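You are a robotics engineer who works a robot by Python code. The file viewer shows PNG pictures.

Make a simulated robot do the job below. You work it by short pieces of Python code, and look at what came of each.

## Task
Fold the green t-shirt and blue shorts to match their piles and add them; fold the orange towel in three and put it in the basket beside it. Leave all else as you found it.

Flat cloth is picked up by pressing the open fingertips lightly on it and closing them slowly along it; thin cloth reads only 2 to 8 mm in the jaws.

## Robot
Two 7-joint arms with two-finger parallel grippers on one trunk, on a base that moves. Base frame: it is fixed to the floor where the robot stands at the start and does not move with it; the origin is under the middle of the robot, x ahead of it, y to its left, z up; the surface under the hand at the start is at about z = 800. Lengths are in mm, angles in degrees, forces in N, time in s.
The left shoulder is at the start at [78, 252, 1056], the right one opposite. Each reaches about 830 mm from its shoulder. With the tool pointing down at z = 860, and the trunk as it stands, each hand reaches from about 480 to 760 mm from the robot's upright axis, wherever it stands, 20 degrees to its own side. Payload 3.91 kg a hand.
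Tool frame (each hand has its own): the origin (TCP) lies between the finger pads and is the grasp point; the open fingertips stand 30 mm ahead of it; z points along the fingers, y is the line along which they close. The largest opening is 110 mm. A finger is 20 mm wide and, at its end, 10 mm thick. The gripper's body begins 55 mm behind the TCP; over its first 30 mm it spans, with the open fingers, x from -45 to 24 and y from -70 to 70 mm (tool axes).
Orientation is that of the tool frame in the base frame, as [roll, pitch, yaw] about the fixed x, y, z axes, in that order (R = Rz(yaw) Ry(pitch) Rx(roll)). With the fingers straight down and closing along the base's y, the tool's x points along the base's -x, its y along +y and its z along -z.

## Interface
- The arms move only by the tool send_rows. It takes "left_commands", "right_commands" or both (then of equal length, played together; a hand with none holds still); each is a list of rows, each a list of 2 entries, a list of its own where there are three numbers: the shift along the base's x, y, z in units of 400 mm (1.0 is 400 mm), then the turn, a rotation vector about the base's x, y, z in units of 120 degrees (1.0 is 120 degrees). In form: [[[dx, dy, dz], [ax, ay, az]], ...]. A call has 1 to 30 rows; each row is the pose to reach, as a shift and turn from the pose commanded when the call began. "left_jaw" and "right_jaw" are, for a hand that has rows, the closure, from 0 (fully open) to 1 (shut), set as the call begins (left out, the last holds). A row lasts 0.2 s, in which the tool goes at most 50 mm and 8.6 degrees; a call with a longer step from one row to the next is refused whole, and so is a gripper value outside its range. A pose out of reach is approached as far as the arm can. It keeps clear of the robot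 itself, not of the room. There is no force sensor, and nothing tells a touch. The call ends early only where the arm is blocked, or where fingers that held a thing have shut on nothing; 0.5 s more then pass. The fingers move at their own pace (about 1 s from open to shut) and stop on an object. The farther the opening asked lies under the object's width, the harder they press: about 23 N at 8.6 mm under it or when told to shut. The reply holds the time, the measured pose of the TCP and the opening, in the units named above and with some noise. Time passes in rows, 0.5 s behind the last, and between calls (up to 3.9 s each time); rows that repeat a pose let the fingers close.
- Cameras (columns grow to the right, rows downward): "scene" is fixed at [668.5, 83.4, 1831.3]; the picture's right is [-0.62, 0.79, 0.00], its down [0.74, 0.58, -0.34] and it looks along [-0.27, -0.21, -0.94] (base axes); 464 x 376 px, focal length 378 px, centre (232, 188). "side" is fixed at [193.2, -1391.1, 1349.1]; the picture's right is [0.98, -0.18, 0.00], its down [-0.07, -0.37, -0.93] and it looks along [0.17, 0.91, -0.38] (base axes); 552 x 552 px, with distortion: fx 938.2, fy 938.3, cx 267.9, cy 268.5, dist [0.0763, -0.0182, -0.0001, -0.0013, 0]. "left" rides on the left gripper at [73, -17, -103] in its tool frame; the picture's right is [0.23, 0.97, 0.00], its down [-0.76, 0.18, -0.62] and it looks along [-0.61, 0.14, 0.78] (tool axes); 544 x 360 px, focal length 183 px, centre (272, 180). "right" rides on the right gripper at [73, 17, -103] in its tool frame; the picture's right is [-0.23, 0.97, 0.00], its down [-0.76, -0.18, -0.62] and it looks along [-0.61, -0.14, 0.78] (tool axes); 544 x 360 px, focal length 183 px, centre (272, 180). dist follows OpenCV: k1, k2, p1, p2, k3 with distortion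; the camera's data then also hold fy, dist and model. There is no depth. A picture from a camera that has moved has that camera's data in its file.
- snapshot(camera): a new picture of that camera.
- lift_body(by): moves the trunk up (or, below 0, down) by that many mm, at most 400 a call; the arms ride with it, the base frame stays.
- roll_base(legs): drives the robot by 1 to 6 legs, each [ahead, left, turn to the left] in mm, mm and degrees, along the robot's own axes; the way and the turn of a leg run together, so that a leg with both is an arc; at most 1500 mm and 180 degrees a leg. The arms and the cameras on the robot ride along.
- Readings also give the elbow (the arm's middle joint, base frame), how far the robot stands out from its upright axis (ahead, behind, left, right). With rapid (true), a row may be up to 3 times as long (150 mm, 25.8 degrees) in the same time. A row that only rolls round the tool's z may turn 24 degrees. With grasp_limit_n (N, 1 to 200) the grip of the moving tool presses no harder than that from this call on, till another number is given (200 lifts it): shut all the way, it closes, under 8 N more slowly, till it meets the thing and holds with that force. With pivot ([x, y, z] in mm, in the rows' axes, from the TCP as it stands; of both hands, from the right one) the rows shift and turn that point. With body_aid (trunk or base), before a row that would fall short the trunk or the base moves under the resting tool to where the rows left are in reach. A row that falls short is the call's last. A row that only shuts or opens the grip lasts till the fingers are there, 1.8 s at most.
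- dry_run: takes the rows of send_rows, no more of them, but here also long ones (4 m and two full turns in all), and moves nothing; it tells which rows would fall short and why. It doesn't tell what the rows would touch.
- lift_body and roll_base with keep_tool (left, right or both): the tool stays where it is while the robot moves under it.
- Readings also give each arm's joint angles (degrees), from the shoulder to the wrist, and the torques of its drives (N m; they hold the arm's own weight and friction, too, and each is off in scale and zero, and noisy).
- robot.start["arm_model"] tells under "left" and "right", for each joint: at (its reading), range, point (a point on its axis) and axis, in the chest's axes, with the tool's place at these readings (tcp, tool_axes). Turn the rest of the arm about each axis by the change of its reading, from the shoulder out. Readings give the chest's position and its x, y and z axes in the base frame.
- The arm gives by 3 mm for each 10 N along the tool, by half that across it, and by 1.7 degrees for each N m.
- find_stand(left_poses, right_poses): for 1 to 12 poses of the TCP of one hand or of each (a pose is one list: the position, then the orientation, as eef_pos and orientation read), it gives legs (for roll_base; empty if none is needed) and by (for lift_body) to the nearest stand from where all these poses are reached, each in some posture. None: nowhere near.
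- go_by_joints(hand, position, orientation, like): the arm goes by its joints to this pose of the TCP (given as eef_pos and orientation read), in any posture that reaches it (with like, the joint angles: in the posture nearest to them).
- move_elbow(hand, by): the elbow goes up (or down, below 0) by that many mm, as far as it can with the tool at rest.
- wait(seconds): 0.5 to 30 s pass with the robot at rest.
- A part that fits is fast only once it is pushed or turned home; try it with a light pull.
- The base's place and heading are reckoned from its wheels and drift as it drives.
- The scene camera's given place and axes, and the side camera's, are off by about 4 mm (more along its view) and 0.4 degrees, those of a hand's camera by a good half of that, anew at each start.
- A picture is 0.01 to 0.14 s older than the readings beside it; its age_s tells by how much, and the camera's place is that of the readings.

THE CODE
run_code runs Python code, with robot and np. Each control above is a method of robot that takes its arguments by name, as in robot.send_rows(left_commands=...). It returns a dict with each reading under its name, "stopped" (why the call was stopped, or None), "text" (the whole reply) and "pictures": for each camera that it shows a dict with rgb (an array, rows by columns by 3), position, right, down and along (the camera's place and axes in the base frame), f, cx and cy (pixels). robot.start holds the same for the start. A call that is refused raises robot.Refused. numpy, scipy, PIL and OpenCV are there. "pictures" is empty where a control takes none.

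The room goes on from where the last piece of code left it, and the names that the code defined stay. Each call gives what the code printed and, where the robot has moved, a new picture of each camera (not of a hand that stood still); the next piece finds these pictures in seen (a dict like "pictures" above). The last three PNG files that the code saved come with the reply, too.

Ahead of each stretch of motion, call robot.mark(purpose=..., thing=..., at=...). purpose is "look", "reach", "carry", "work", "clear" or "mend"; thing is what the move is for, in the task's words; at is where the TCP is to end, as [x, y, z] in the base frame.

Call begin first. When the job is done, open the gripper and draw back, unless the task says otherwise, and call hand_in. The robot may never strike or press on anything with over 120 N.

Request:
begin()

```text
The code runs in /workdir/runs/start0.
t: 0.0
left_eef_pos: [424.6, -68.1, 1073.0]
left_orientation: [-179.9, -0.4, 179.6]
left_opening: 110.0
left_joint angles: [149.3, 1.6, -85.0, 84.0, 116.6, -97.9, 85.0]
left_joint torques: [17.95, 4.32, 7.3, -2.0, -0.11, 0.19, -0.09]
left_elbow: [375.1, 231.9, 1208.0]
right_eef_pos: [352.9, -418.3, 1073.9]
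right_orientation: [-179.7, -0.3, 179.8]
right_opening: 110.0
right_joint angles: [39.4, 111.0, 19.2, 117.7, 121.2, -102.2, 33.5]
right_joint torques: [5.96, 12.03, 6.95, -4.0, -0.03, 0.08, -0.02]
right_elbow: [91.0, -559.0, 1185.9]
trunk travel left (down, up): [-318.0, 196.0]
robot x, y, heading: [-0.1, 0.1, -0.0]
stands out: [480.0, 310.0, 310.0, 640.0]
chest position: [61.2, -0.2, 1066.4]
chest axes: [[0.842, 0.0, -0.5395], [0.0, 1.0, 0.0], [0.5395, 0.0, 0.842]]
at 0 s; pictures: scene, right, left, side
```

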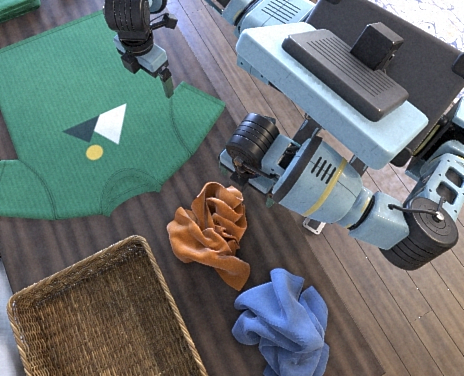

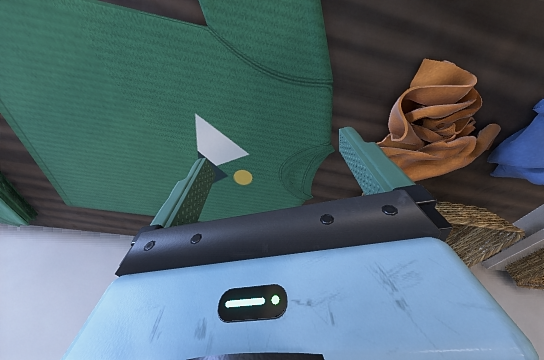

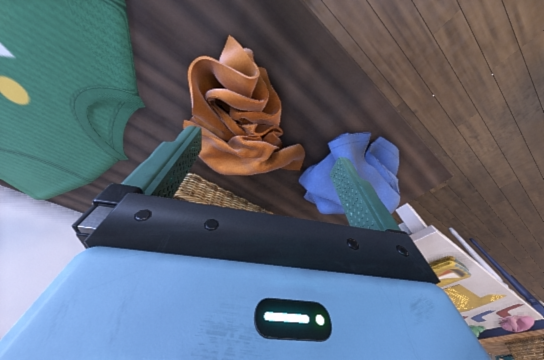

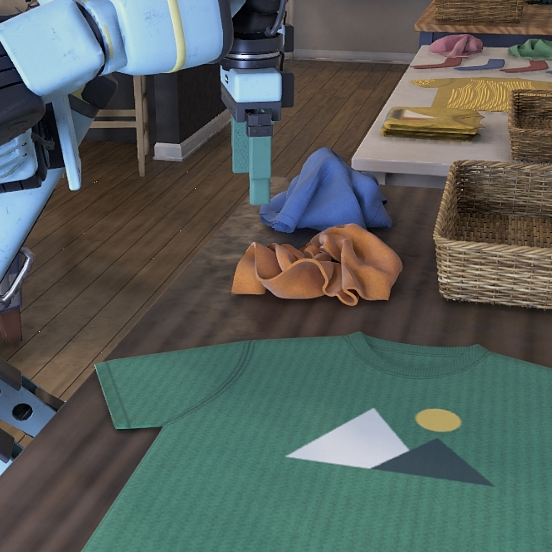

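```python
import cv2, json
from PIL import Image
st=robot.start
print(st.keys())
for k,v in st.items():
    if k not in('pictures','text'): print(k,v)
for n,p in st['pictures'].items():
    print(n,{k:v for k,v in p.items() if k!='rgb'})
def save(p,name,s=2):
    im=Image.fromarray(p['rgb'] if isinstance(p,dict) else p)
    im=im.resize((im.width*s,im.height*s),Image.LANCZOS); im.save(name)
save(st['pictures']['scene'],'scene.png',3)
save(st['pictures']['right'],'right.png',3)
save(st['pictures']['left'],'left.png',3)
```

```text
dict_keys(['stopped', 'text', 't', 'left_eef_pos', 'left_orientation', 'left_opening', 'left_joint angles', 'left_joint torques', 'left_elbow', 'right_eef_pos', 'right_orientation', 'right_opening', 'right_joint angles', 'right_joint torques', 'right_elbow', 'trunk travel left (down, up)', 'robot x, y, heading', 'stands out', 'chest position', 'chest axes', 'pictures', 'arm_model'])
stopped None
t 0.0
left_eef_pos [424.6, -68.1, 1073.0]
left_orientation [-179.9, -0.4, 179.6]
left_opening 110.0
left_joint angles [149.3, 1.6, -85.0, 84.0, 116.6, -97.9, 85.0]
left_joint torques [17.95, 4.32, 7.3, -2.0, -0.11, 0.19, -0.09]
left_elbow [375.1, 231.9, 1208.0]
right_eef_pos [352.9, -418.3, 1073.9]
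right_orientation [-179.7, -0.3, 179.8]
right_opening 110.0
right_joint angles [39.4, 111.0, 19.2, 117.7, 121.2, -102.2, 33.5]
right_joint torques [5.96, 12.03, 6.95, -4.0, -0.03, 0.08, -0.02]
right_elbow [91.0, -559.0, 1185.9]
trunk travel left (down, up) [-318.0, 196.0]
robot x, y, heading [-0.1, 0.1, -0.0]
stands out [480.0, 310.0, 310.0, 640.0]
chest position [61.2, -0.2, 1066.4]
chest axes [[0.842, 0.0, -0.5395], [0.0, 1.0, 0.0], [0.5395, 0.0, 0.842]]
arm_model {'left': {'at': [149.32, 1.63, -84.97, 83.96, 116.61, -97.87, 85.05], 'range': [[-66.0, 170.0], [-23.0, 147.0], [-147.0, 147.0], [2.0, 144.0], [-164.0, 164.0], [-115.0, 115.0], [-172.0, 172.0]], 'point': [[20.0, 182.0, 0.0], [20.0, 252.0, 0.0], [70.9, 254.8, 85.8], [187.9, 231.6, 288.2], [202.7, 138.5, 329.2], [201.2, -67.7, 362.5], [230.5, -67.8, 315.9]], 'axis': [[0.0, -1.0, 0.0], [-0.86, 0.0, 0.5103], [-0.5101, -0.0284, -0.8597], [0.858, -0.0876, -0.5062], [0.0069, 0.9872, -0.1591], [-0.8436, -0.0797, -0.5311], [-0.5329, 0.0015, 0.8462]], 'slides': [False, False, False, False, False, False, False], 'tcp': [302.5, -68.0, 201.7], 'tool_axes': [[-0.8462, 0.0066, -0.5329], [0.0064, 1.0, 0.0023], [0.5329, -0.0015, -0.8462]]}, 'right': {'at': [39.42, 110.99, 19.17, 117.67, 121.17, -102.16, 33.46], 'range': [[-66.0, 170.0], [-23.0, 147.0], [-147.0, 147.0], [2.0, 144.0], [-164.0, 164.0], [-115.0, 115.0], [-172.0, 172.0]], 'point': [[20.0, -182.0, 0.0], [20.0, -252.0, 0.0], [-2.7, -345.2, 27.6], [-39.6, -559.2, 117.2], [18.7, -529.5, 196.4], [139.8, -417.2, 324.3], [169.2, -417.5, 277.8]], 'axis': [[0.0, -1.0, 0.0], [-0.7726, 0.0, -0.6349], [-0.2275, -0.9336, 0.2768], [-0.8136, 0.3384, 0.4729], [0.5795, 0.5378, 0.6123], [0.4613, -0.8359, 0.2974], [0.5346, -0.0057, -0.8451]], 'slides': [False, False, False, False, False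, False, False], 'tcp': [241.4, -418.2, 163.7], 'tool_axes': [[-0.8451, 0.0029, -0.5346], [0.0055, 1.0, -0.0033], [0.5346, -0.0057, -0.8451]]}}
scene {'position': array([ 668.5,   83.4, 1831.3]), 'right': array([-0.6166,  0.7873,  0.    ]), 'down': array([ 0.7409,  0.5803, -0.3381]), 'along': array([-0.2662, -0.2085, -0.9411]), 'f': 378.0, 'cx': 232.0, 'cy': 188.0, 'age_s': 0.121}
right {'position': array([ 280.4, -400.1, 1177.1]), 'right': array([ 0.2299,  0.9732, -0.008 ]), 'down': array([ 0.7645, -0.1756,  0.6203]), 'along': array([ 0.6023, -0.1487, -0.7843]), 'f': 182.9, 'cx': 272.0, 'cy': 180.0, 'age_s': 0.13}
left {'position': array([ 352.3,  -84.1, 1176.9]), 'right': array([-2.208e-01,  9.753e-01, -9.000e-04]), 'down': array([0.7673, 0.1743, 0.6171]), 'along': array([ 0.602 ,  0.1355, -0.7869]), 'f': 182.9, 'cx': 272.0, 'cy': 180.0, 'age_s': 0.121}
side {'position': array([  193.2, -1391.1,  1349.1]), 'right': array([ 0.9834, -0.1813,  0.    ]), 'down': array([-0.0688, -0.373 , -0.9253]), 'along': array([ 0.1678,  0.9099, -0.3793]), 'f': 938.2, 'cx': 267.9, 'cy': 268.5, 'fy': 938.3, 'dist': array([ 0.0763, -0.0182, -0.0001, -0.0013,  0.    ]), 'model': 'radial', 'age_s': 0.104}
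at 0 s; pictures: scene.png, right.png, left.png
```

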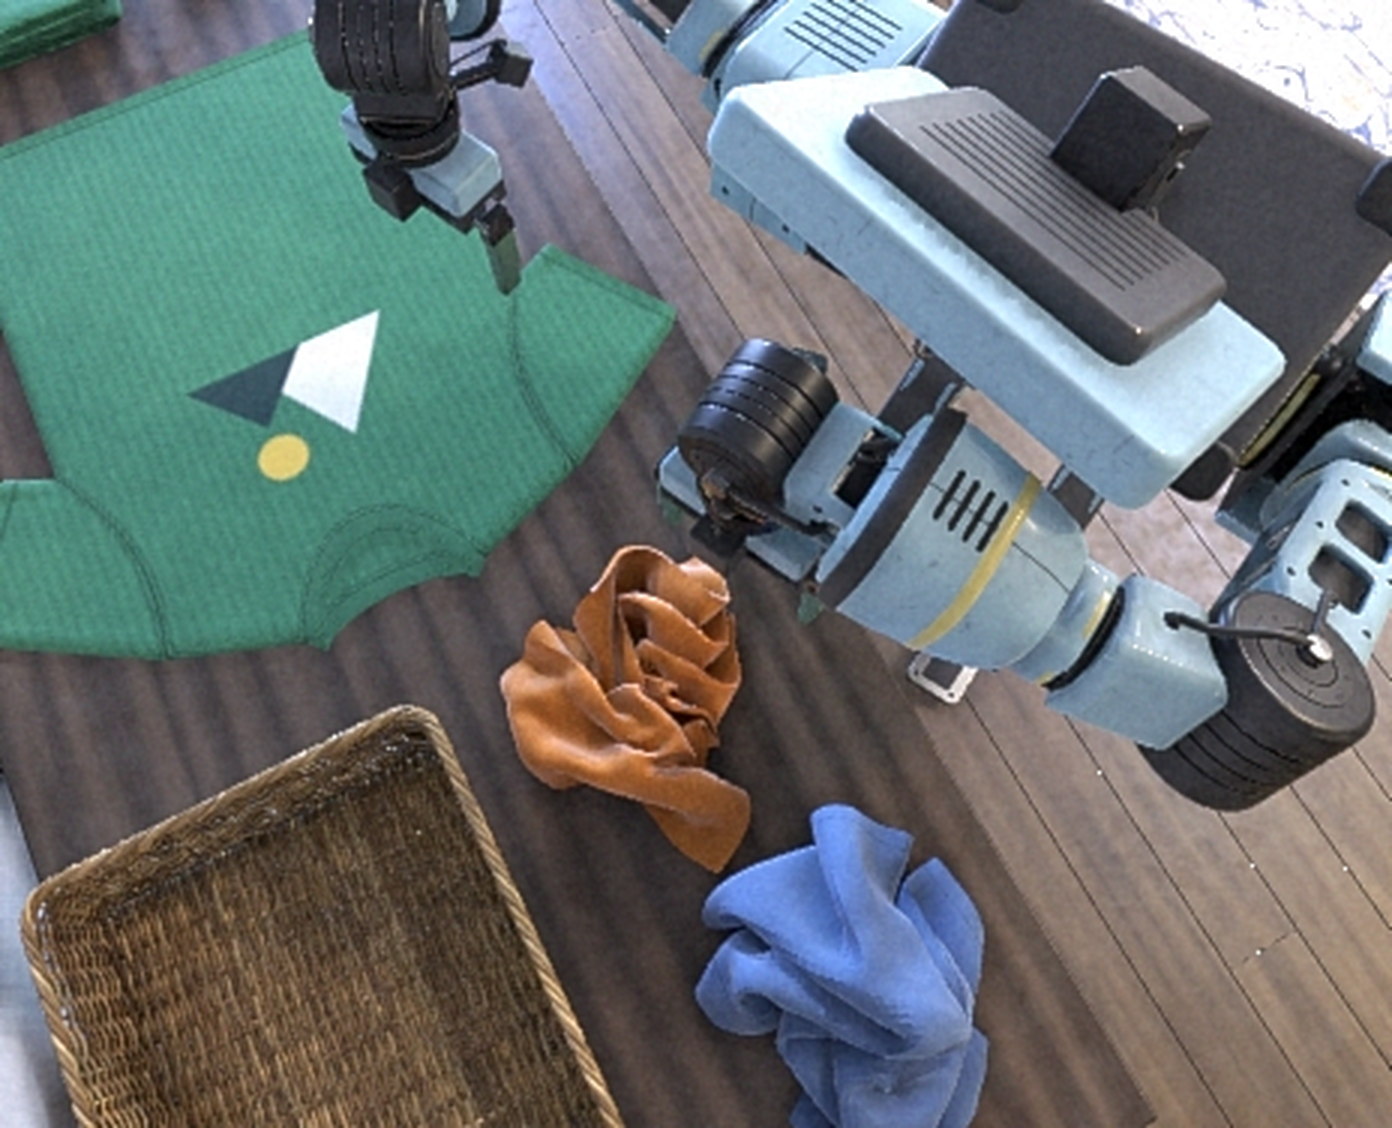

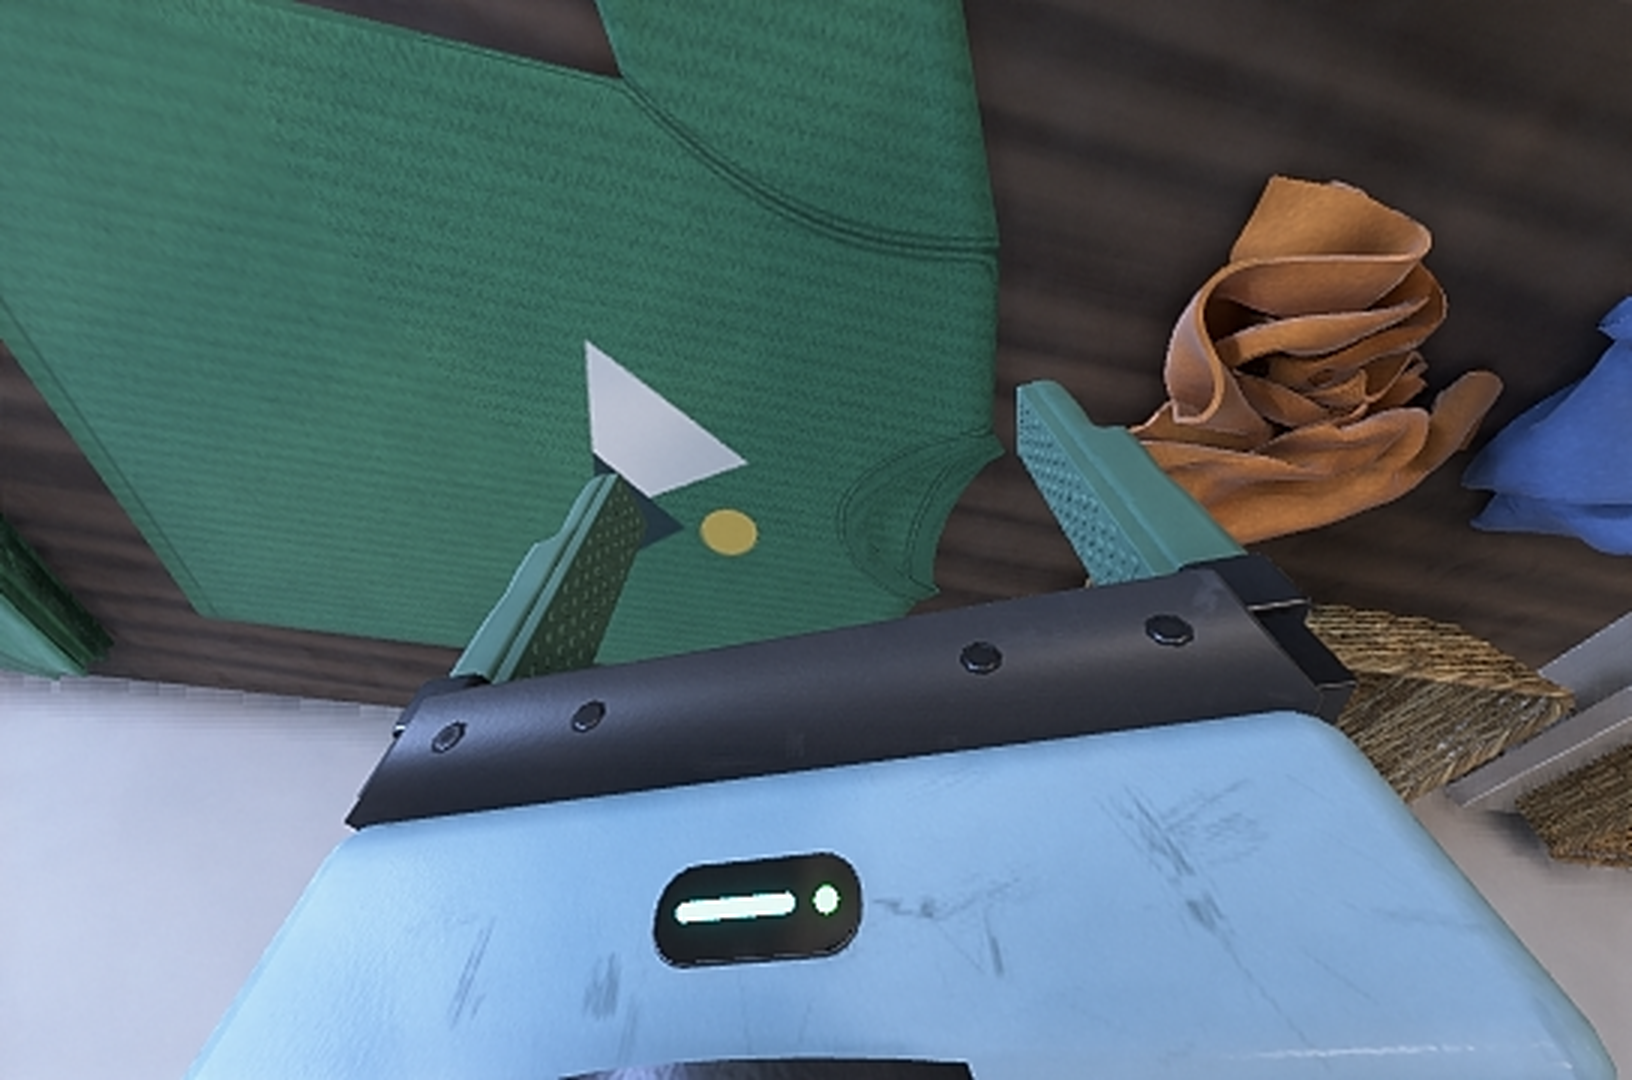

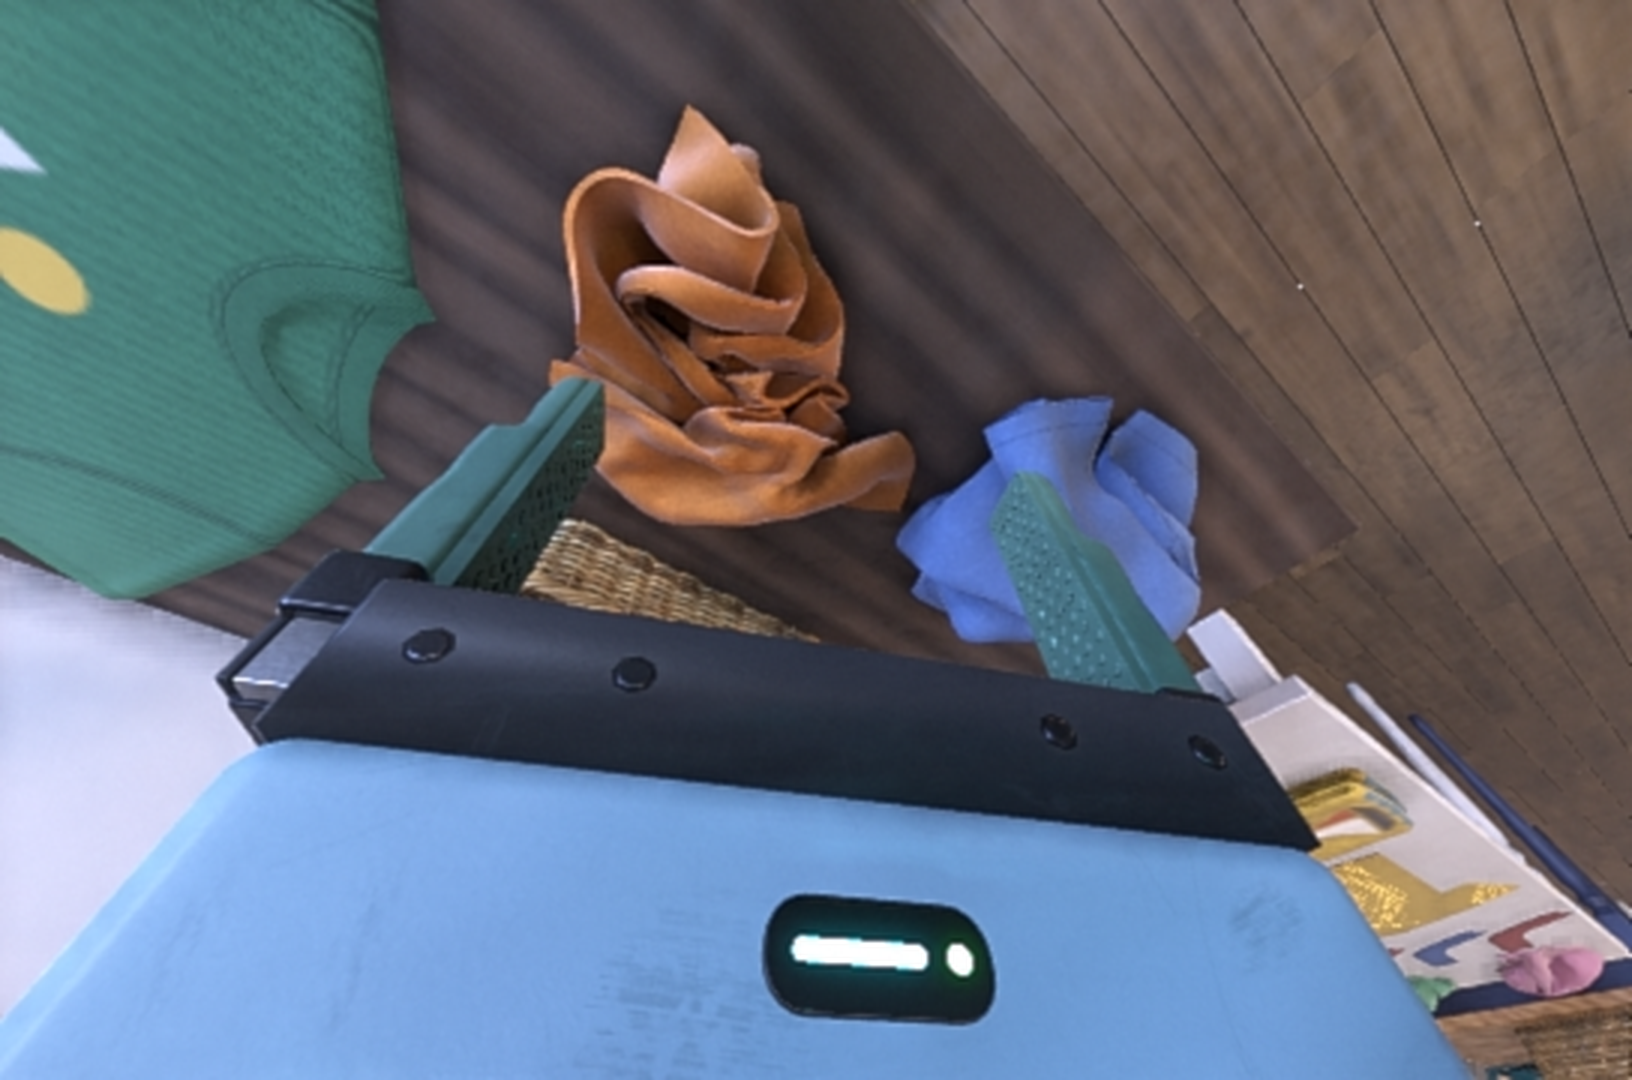

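```python
def proj(p,P):
    P=np.asarray(P,float); d=P-p['position']
    x=d@p['right']; y=d@p['down']; z=d@p['along']
    z=np.where(z<1,np.nan,z)
    x=x/z;y=y/z
    if 'dist' in p:
        k1,k2,p1,p2,k3=p['dist']; r2=x*x+y*y
        k=1+k1*r2+k2*r2**2+k3*r2**3
        k=np.where(r2>1,np.nan,k)
        x,y=x*k+2*p1*x*y+p2*(r2+2*x*x), y*k+p1*(r2+2*y*y)+2*p2*x*y
    return np.stack([p['cx']+p['f']*x,p['cy']+p.get('fy',p['f'])*y],-1)
def ray(p,u,v):
    if 'dist' in p:
        K=np.array([[p['f'],0,p['cx']],[0,p['fy'],p['cy']],[0,0,1]])
        x,y=cv2.undistortPoints(np.array([[[u,v]]],float),K,np.array(p['dist']))[0,0]
    else: x=(u-p['cx'])/p['f']; y=(v-p['cy'])/p['f']
    d=p['along']+x*p['right']+y*p['down']; return d/np.linalg.norm(d)
def bp(p,u,v,z=800):
    d=ray(p,u,v); return p['position']+d*(z-p['position'][2])/d[2]
def tri(*obs):
    A=np.zeros((3,3));b=np.zeros(3)
    for p,u,v in obs:
        d=ray(p,u,v);M=np.eye(3)-np.outer(d,d);A+=M;b+=M@p['position']
    X=np.linalg.solve(A,b)
    return X,[float(np.linalg.norm((np.eye(3)-np.outer(ray(p,u,v),ray(p,u,v)))@(X-p['position']))) for p,u,v in obs]
def ortho(p,xr,yr,z=800,s=1.0,grid=100,name=None):
    # up = +x, left = +y
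    H=int((xr[1]-xr[0])*s);W=int((yr[1]-yr[0])*s)
    X,Y=np.meshgrid(xr[1]-(np.arange(H)+.5)/s,yr[1]-(np.arange(W)+.5)/s,indexing='ij')
    uv=np.nan_to_num(proj(p,np.stack([X,Y,np.full_like(X,z)],-1)),nan=-1000).astype(np.float32)
    im=cv2.remap(p['rgb'],uv[...,0]-0.5,uv[...,1]-0.5,cv2.INTER_CUBIC)
    if grid:
        ov=im.copy()
        for x in range(int(np.ceil(xr[0]/grid))*grid,int(xr[1]),grid):
            r=int((xr[1]-x)*s);cv2.line(ov,(0,r),(W,r),(255,255,255),1)
        for y in range(int(np.ceil(yr[0]/grid))*grid,int(yr[1]),grid):
            c=int((yr[1]-y)*s);cv2.line(ov,(c,0),(c,H),(255,255,255),1)
        im=cv2.addWeighted(im,.75,ov,.25,0)
        for x in range(int(np.ceil(xr[0]/grid))*grid,int(xr[1]),grid):
            r=int((xr[1]-x)*s);cv2.putText(im,str(x),(2,r-2),0,.45,(255,255,0),1)
        for y in range(int(np.ceil(yr[0]/grid))*grid,int(yr[1]),grid):
            c=int((yr[1]-y)*s);cv2.putText(im,str(y),(c+2,12),0,.45,(255,255,0),1)
    if name: Image.fromarray(im).save(name)
    return im
P0=st['pictures']
ortho(P0['scene'],(-100,1300),(-1300,600),s=.8,name='o1.png')
ortho(P0['right'],(-100,1300),(-1500,600),s=.7,name='o2.png')
ortho(P0['side'],(-100,1300),(-1000,1000),s=.7,name='o3.png')
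```

```text
at 0 s; pictures: o1.png, o2.png, o3.png
```

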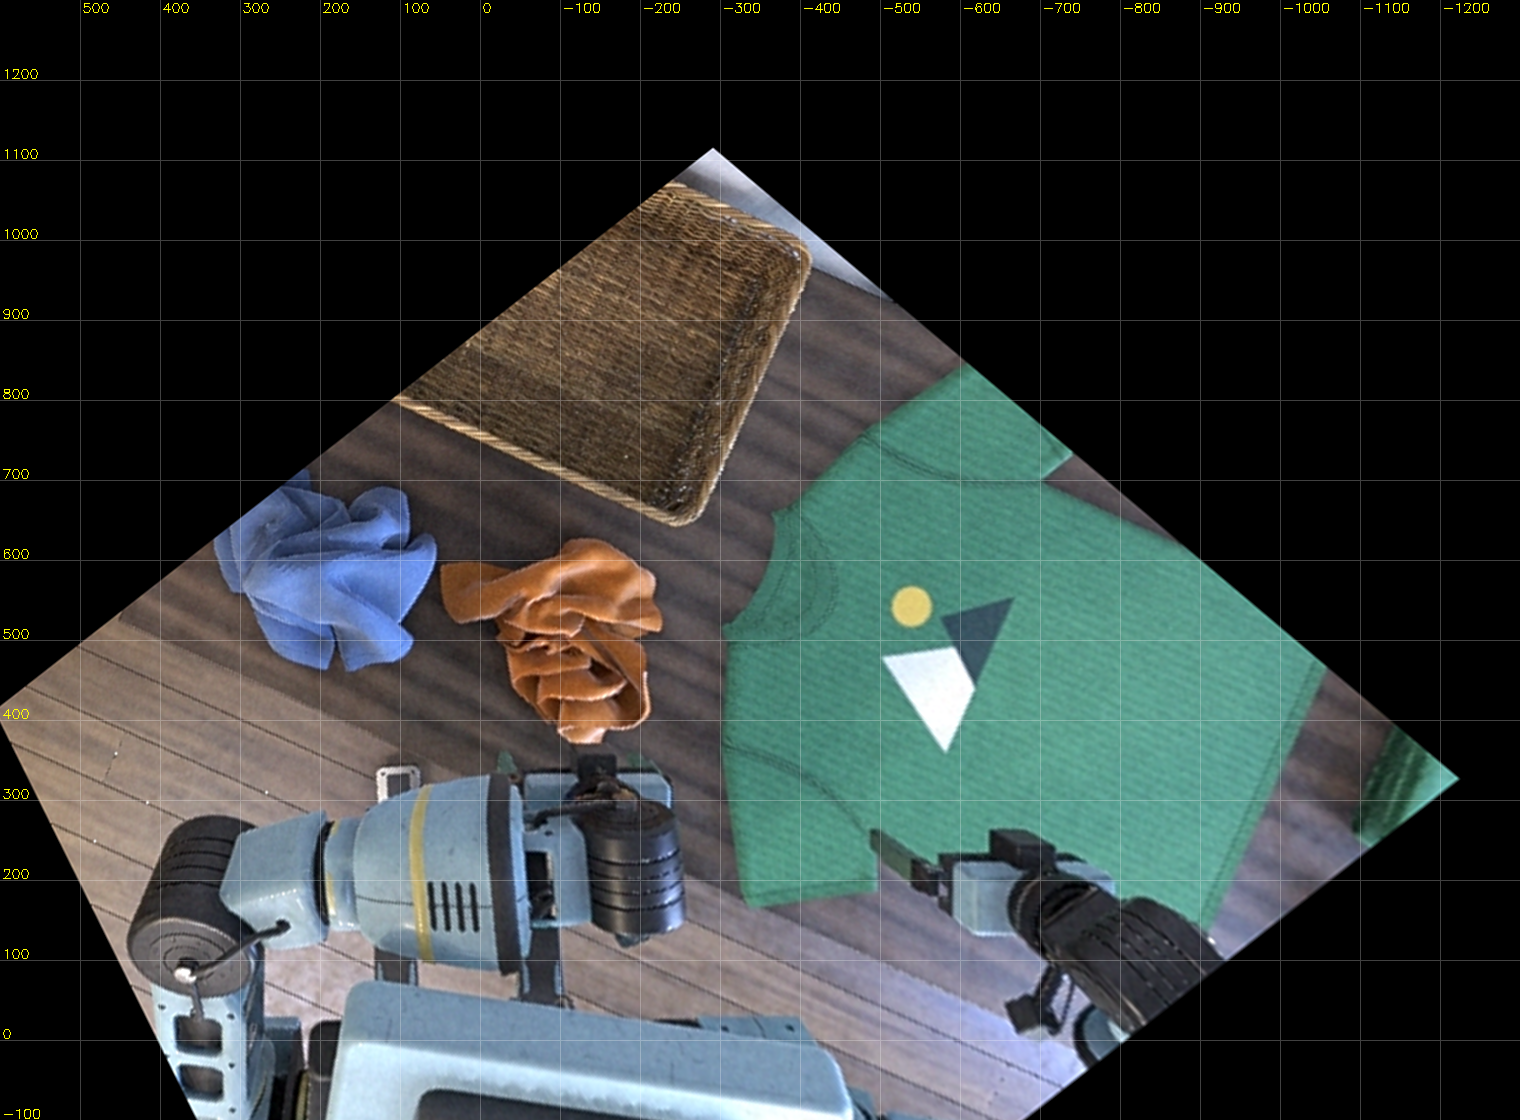

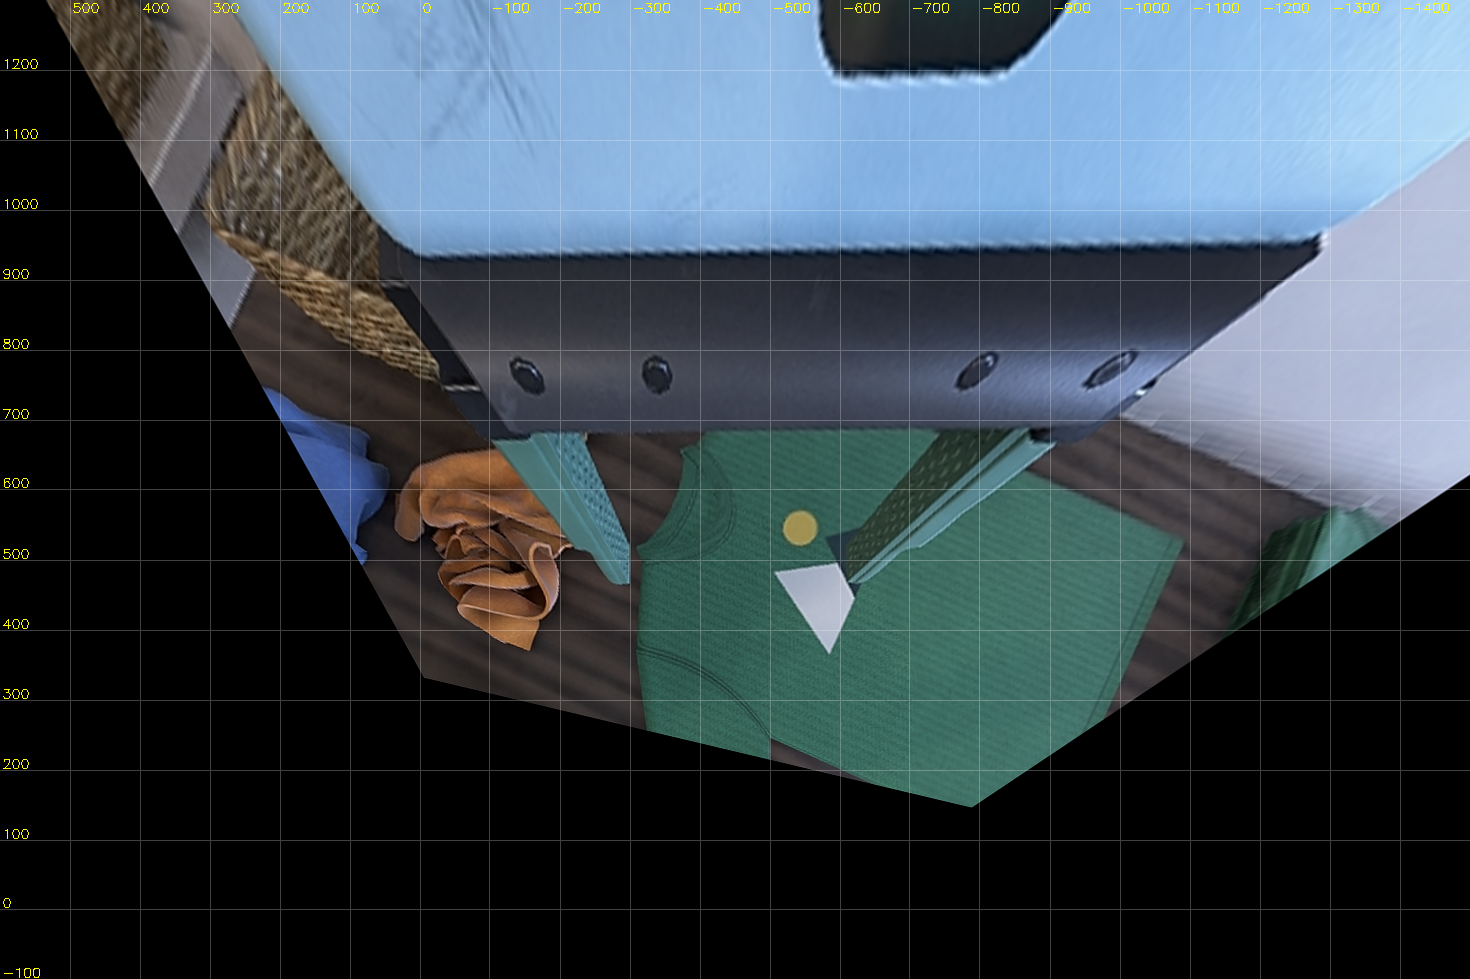

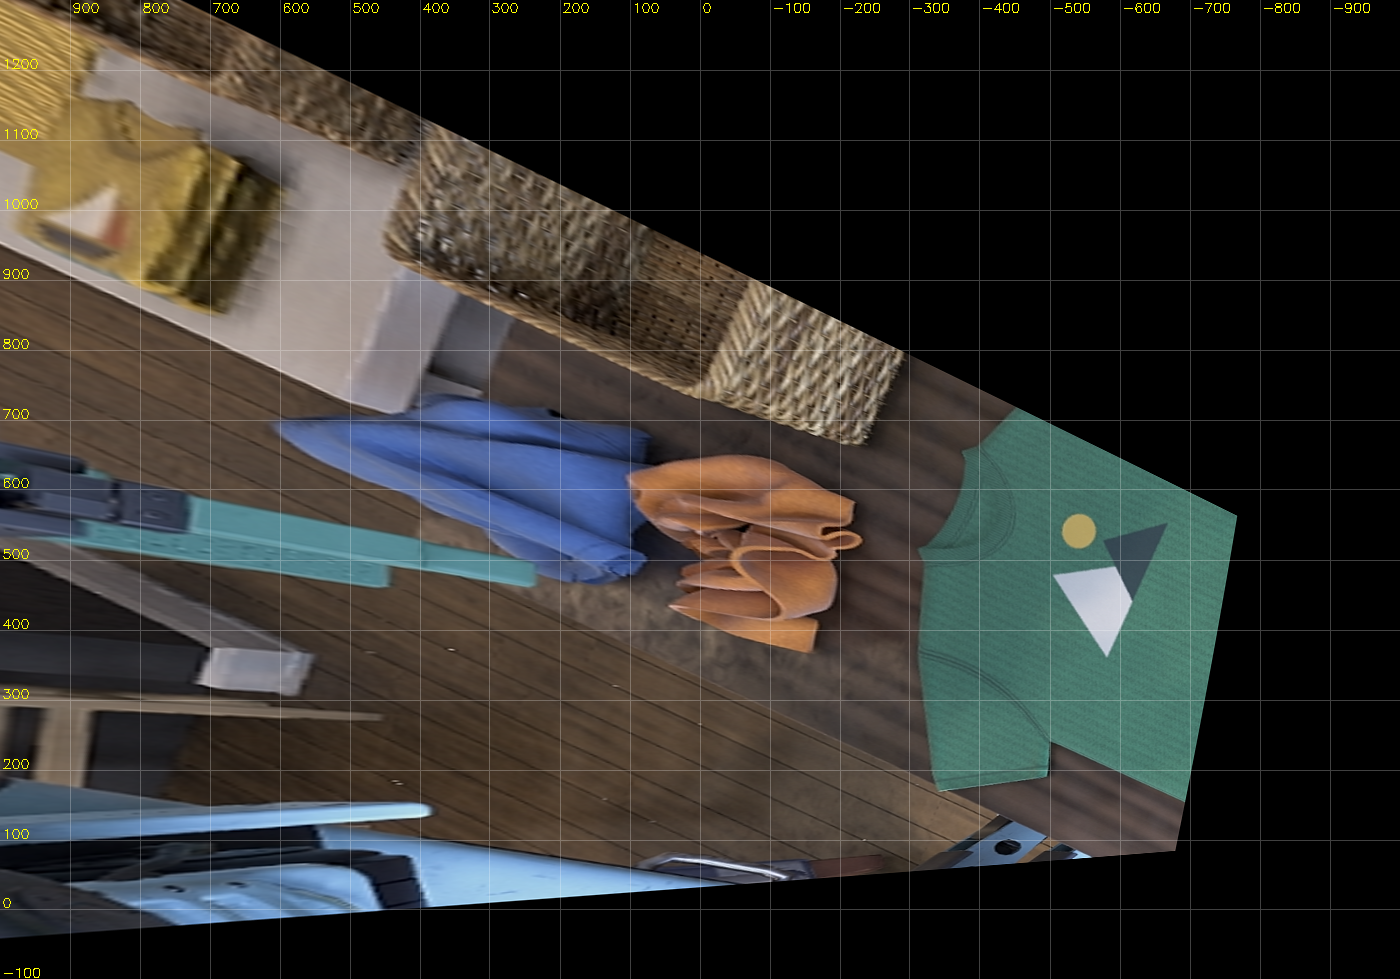

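```python
S=P0['scene'];SD=P0['side'];R0=P0['right'];L0=P0['left']
# table height by triangulating the sun print
for nm,o in dict(sun=[(S,283/3,457/3),(SD,438.5,420),(R0,729/3,532/3)],wtip=[(S,379/3,310/3),(SD,285.5,457),(R0,586/3,339/3)],wtop=[(S,356/3,433/3),(SD,374,407),(R0,748/3,463/3)]).items():
    print(nm,tri(*o))
e=[bp(S,1152/3,1118/3),bp(S,915/3,735/3),bp(S,690/3,345/3),bp(S,530/3,70/3),bp(L0,1357/3,527/3),bp(L0,915/3,0),bp(SD,0,470),bp(SD,236,211)]
e=np.array(e);print(e.round())
k=np.polyfit(e[:,1],e[:,0],1);print(k,np.degrees(np.arctan(k[0])))
save(SD,'side.png',3)
```

```text
sun (array([ 542.2508503 , -541.51599018,  800.5173875 ]), [1.214762032224039, 0.9681844553778838, 1.8574465143265986])
wtip (array([ 361.47816778, -582.47747117,  801.39818748]), [2.428078402738201, 1.2391816208129496, 3.0998532882879988])
wtop (array([ 479.22122882, -503.40265436,  801.35917817]), [2.77048518253991, 0.6713841189247267, 3.003553977430323])
[[ 527.  448.  800.]
 [ 384.  116.  800.]
 [ 190. -299.  800.]
 [  21. -666.  800.]
 [ 524.  429.  800.]
 [ 300.  -46.  800.]
 [  74. -551.  800.]
 [ 429.  207.  800.]]
[  0.45888586 326.91358375] 24.649720836073353
at 0 s; pictures: side.png
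```

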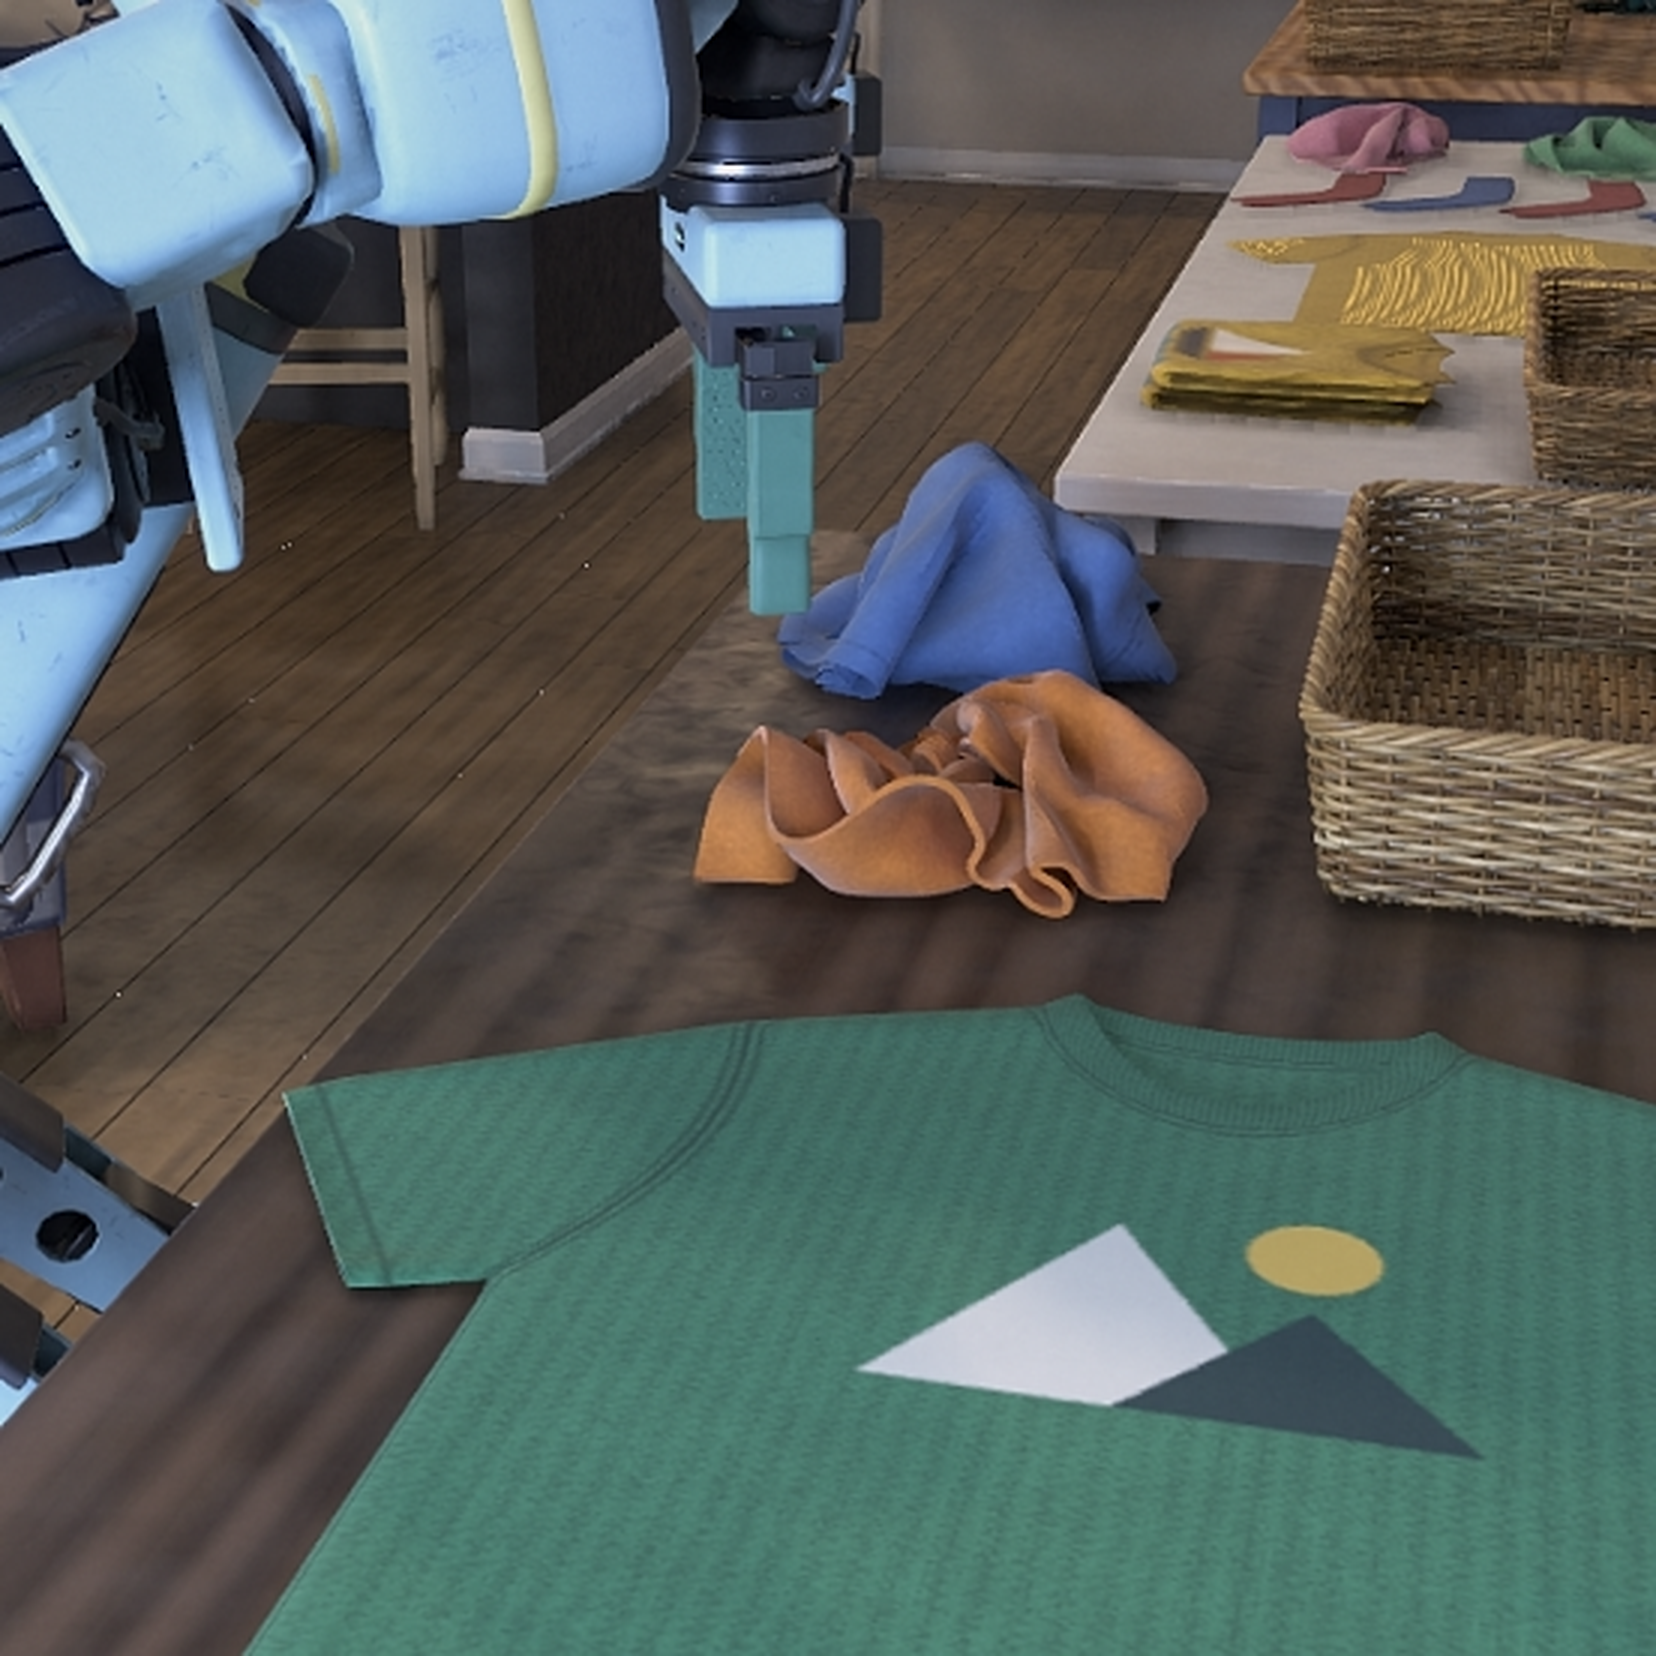

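```python
from scipy.spatial.transform import Rotation as Rot, Slerp
from scipy.optimize import least_squares
TH=np.radians(-24.7)
RT=Rot.from_euler('z',TH).as_matrix()   # table->base
def T2B(p): return RT@np.asarray(p,float)
def B2T(p): return RT.T@np.asarray(p,float)
def camT(p):
    q=dict(p)
    for k in('position','right','down','along'): q[k]=B2T(p[k])
    return q
RD=np.diag([-1.,1,-1])
def ori(yaw=0,fwd=0,side=0,roll=0):
    # table frame; roll: about tool axis (as yaw) first; fwd tilts fingers to +u, side tilts fingers to +v; then yaw
    return (Rot.from_euler('z',yaw,degrees=True)*Rot.from_euler('x',side,degrees=True)*Rot.from_euler('y',-fwd,degrees=True)*Rot.from_euler('z',roll,degrees=True)).as_matrix()@RD
def eul(Rt): return Rot.from_matrix(RT@Rt).as_euler('xyz',degrees=True)
def pose6(p,Rt): return [float(a) for a in list(T2B(p))+list(eul(Rt))]
last=dict(st)
def meas(h,r=None):
    r=r or last
    return B2T(r[h+'_eef_pos']), RT.T@Rot.from_euler('xyz',r[h+'_orientation'],degrees=True).as_matrix()
AM=st['arm_model']
def fk(h,q,full=False):
    m=AM[h];R=np.eye(3);t=np.zeros(3);pts=[]
    for i in range(7):
        a=np.array(m['axis'][i]);a/=np.linalg.norm(a);p=np.array(m['point'][i])
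        pts.append(R@p+t)
        Ri=Rot.from_rotvec(a*np.radians(q[i]-m['at'][i])).as_matrix()
        t=R@(p-Ri@p)+t;R=R@Ri
    P=R@np.array(m['tcp'])+t;Rt=R@np.array(m['tool_axes']).T
    return (P,Rt,np.array(pts)) if full else (P,Rt)
def chest(r=None):
    r=r or last
    return B2T(r['chest position']),RT.T@np.array(r['chest axes']).T
c,Rc=chest()
for h in('left','right'):
    P,Rr,pts=fk(h,last[h+'_joint angles'],True);print(c+Rc@P,meas(h)[0],np.round(Rc@Rr-meas(h)[1],2).max())
    print(np.round(pts@Rc.T+c), np.linalg.norm(pts[3]-pts[1]),np.linalg.norm(pts[5]-pts[3]),np.linalg.norm(P-pts[5]))
ortho(camT(S),(100,1200),(-1100,700),s=.85,name='o1.png')
for u in (750,850,950,1020):
    r=robot.find_stand(left_poses=[pose6([u,-200,830],ori())],right_poses=[pose6([u,-700,830],ori())])
    print(u,r['text'])
```

```text
[ 414.15263972  115.44315092 1072.59057416] [ 414.2093199   115.55695265 1073.        ] -0.0
[[  -5.  198. 1056.]
 [ -34.  261. 1056.]
 [  46.  301. 1100.]
 [ 244.  367. 1208.]
 [ 314.  297. 1234.]
 [ 416.  116. 1263.]
 [ 415.  116. 1208.]] 334.1643455693562 308.67113423556293 190.04846750746495
[ 495.07230888 -232.66572824 1073.99378526] [ 495.40633282 -232.56368032 1073.9       ] -0.0
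[[ 147. -133. 1056.]
 [ 176. -197. 1056.]
 [ 211. -283. 1091.]
 [ 317. -470. 1187.]
 [ 387. -405. 1222.]
 [ 496. -231. 1264.]
 [ 496. -232. 1209.]] 334.155411797019 308.60779037252775 190.04189011476186
750 legs: [[75.0, -375.0, 0.0], [0.0, 0.0, -15.0]]
by: 0.0
850 legs: [[75.0, -525.0, 0.0], [0.0, 0.0, -30.0]]
by: 100.0
950 legs: None
by: None
1020 legs: None
by: None
at 0 s; pictures: scene, side, o1.png
```

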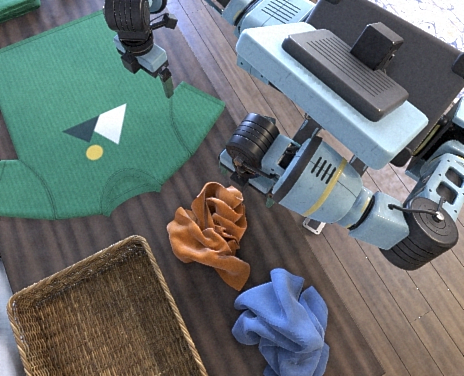

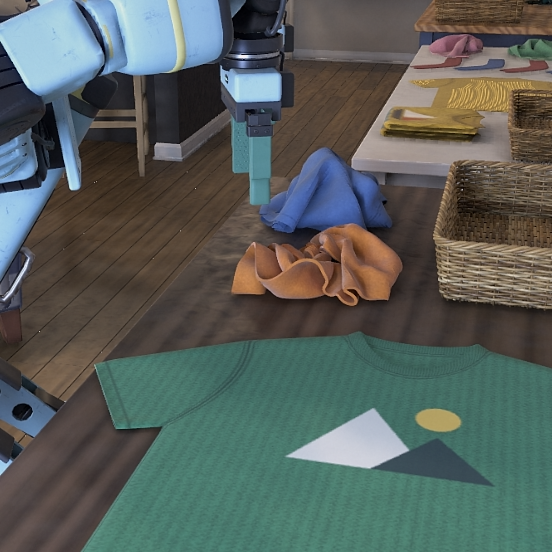

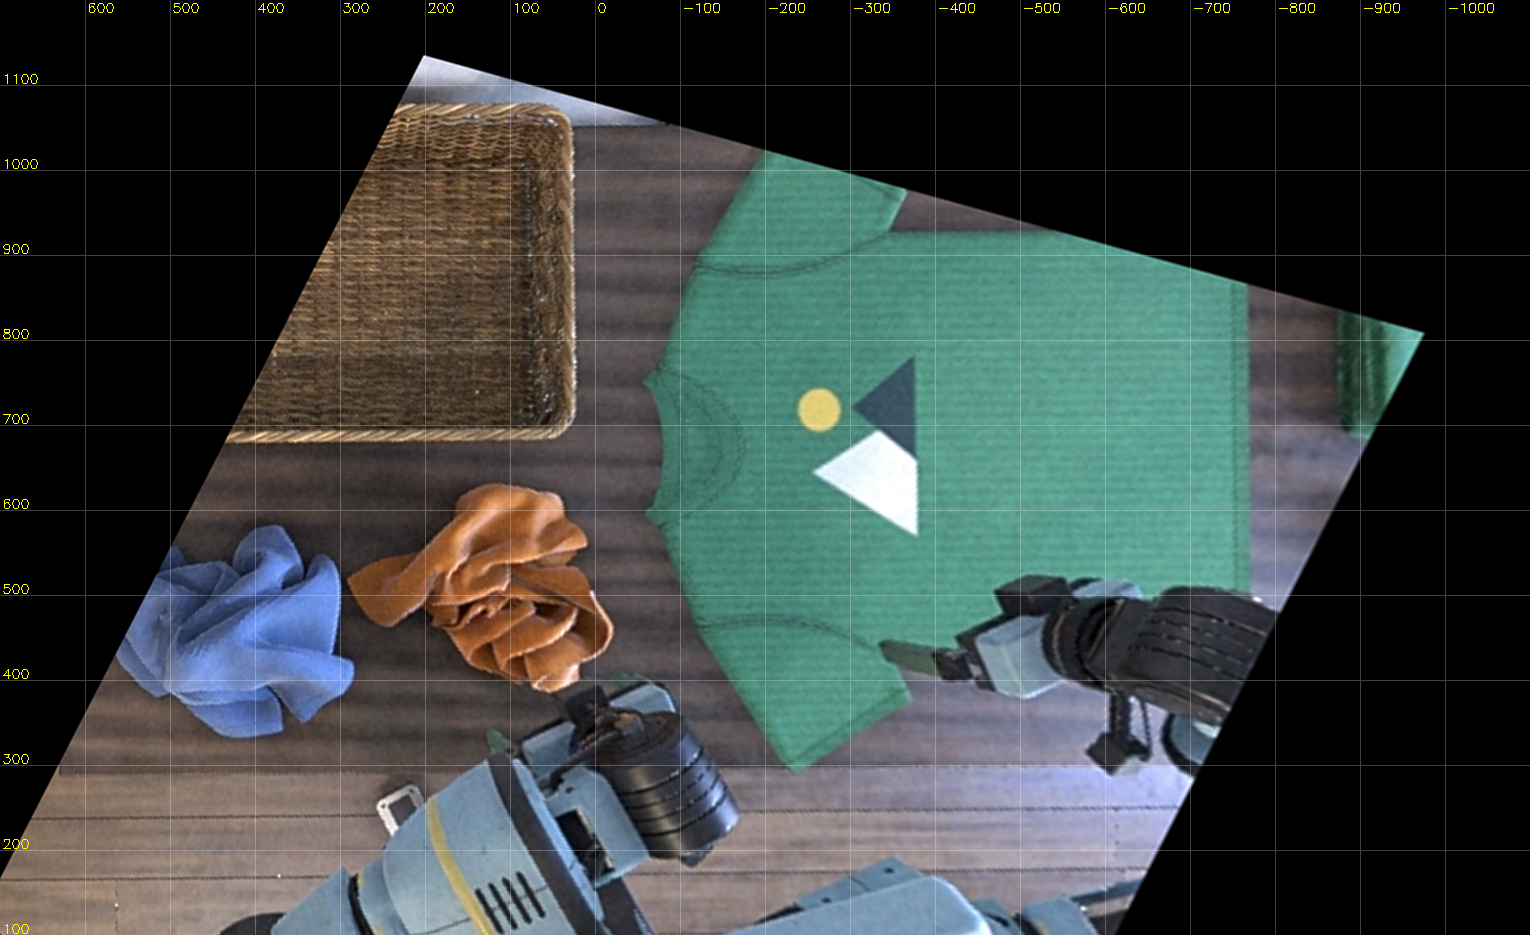

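```python
CMD={}
def sync(r):
    for h in('left','right'): CMD[h]=meas(h,r)
def upd(r):
    global last
    last={**last,**{k:v for k,v in r.items() if k!='pictures'}}
    return r
def baseT(r=None):
    x,y,a=(r or last)['robot x, y, heading']; p=B2T([x,y,0]); return np.array([p[0],p[1],a+24.7])
def roll_to(u,v,hd=0,keep=None):
    b=baseT(); th=np.radians(hd-b[2]); d=np.array([u-b[0],v-b[1],0])
    d=Rot.from_euler('z',-(np.radians(b[2])+th/2)).apply(d)/np.sinc(th/2/np.pi)
    kw=dict(keep_tool=keep) if keep else {}
    r=upd(robot.roll_base(legs=[[float(d[0]),float(d[1]),float(np.degrees(th))]],**kw))
    if not keep: sync(r)
    print('base',baseT().round(1),r['stopped']); return r
def rep():
    for h in('left','right'):
        p,R=meas(h); print(h,p.round(1),'z',R[:,2].round(2),'y',R[:,1].round(2),'open',last[h+'_opening'],'q',np.round(last[h+'_joint angles']).astype(int).tolist(),'elb',B2T(last[h+'_elbow']).round())
    print('t',last['t'],'base',baseT().round(1),'chest',chest()[0].round(),'out',last['stands out'],'trunk',last['trunk travel left (down, up)'])
def mark(p,thing,at): robot.mark(purpose=p,thing=thing,at=[float(a) for a in T2B(at)])
sync(st)
mark('look','green t-shirt pile',[353,-848,1074])
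r=roll_to(0,-430,0); rep()
```

```text
base [-1.900e+00 -4.347e+02  1.000e-01] None
left [ 423.3 -499.8 1072.9] z [-0.01 -0.   -1.  ] y [ 0.  1. -0.] open 110.0 q [149, 2, -85, 84, 117, -98, 85] elb [ 372. -201. 1208.]
right [ 352.9 -850.6 1074. ] z [-0.01 -0.01 -1.  ] y [-0.    1.   -0.01] open 110.0 q [39, 111, 19, 118, 121, -102, 34] elb [  92. -994. 1186.]
t 4.4 base [-1.900e+00 -4.347e+02  1.000e-01] chest [  59. -434. 1066.] out [480.0, 310.0, 310.0, 640.0] trunk [-318.0, 196.0]
at 4 s; pictures: scene, right, left, side
```

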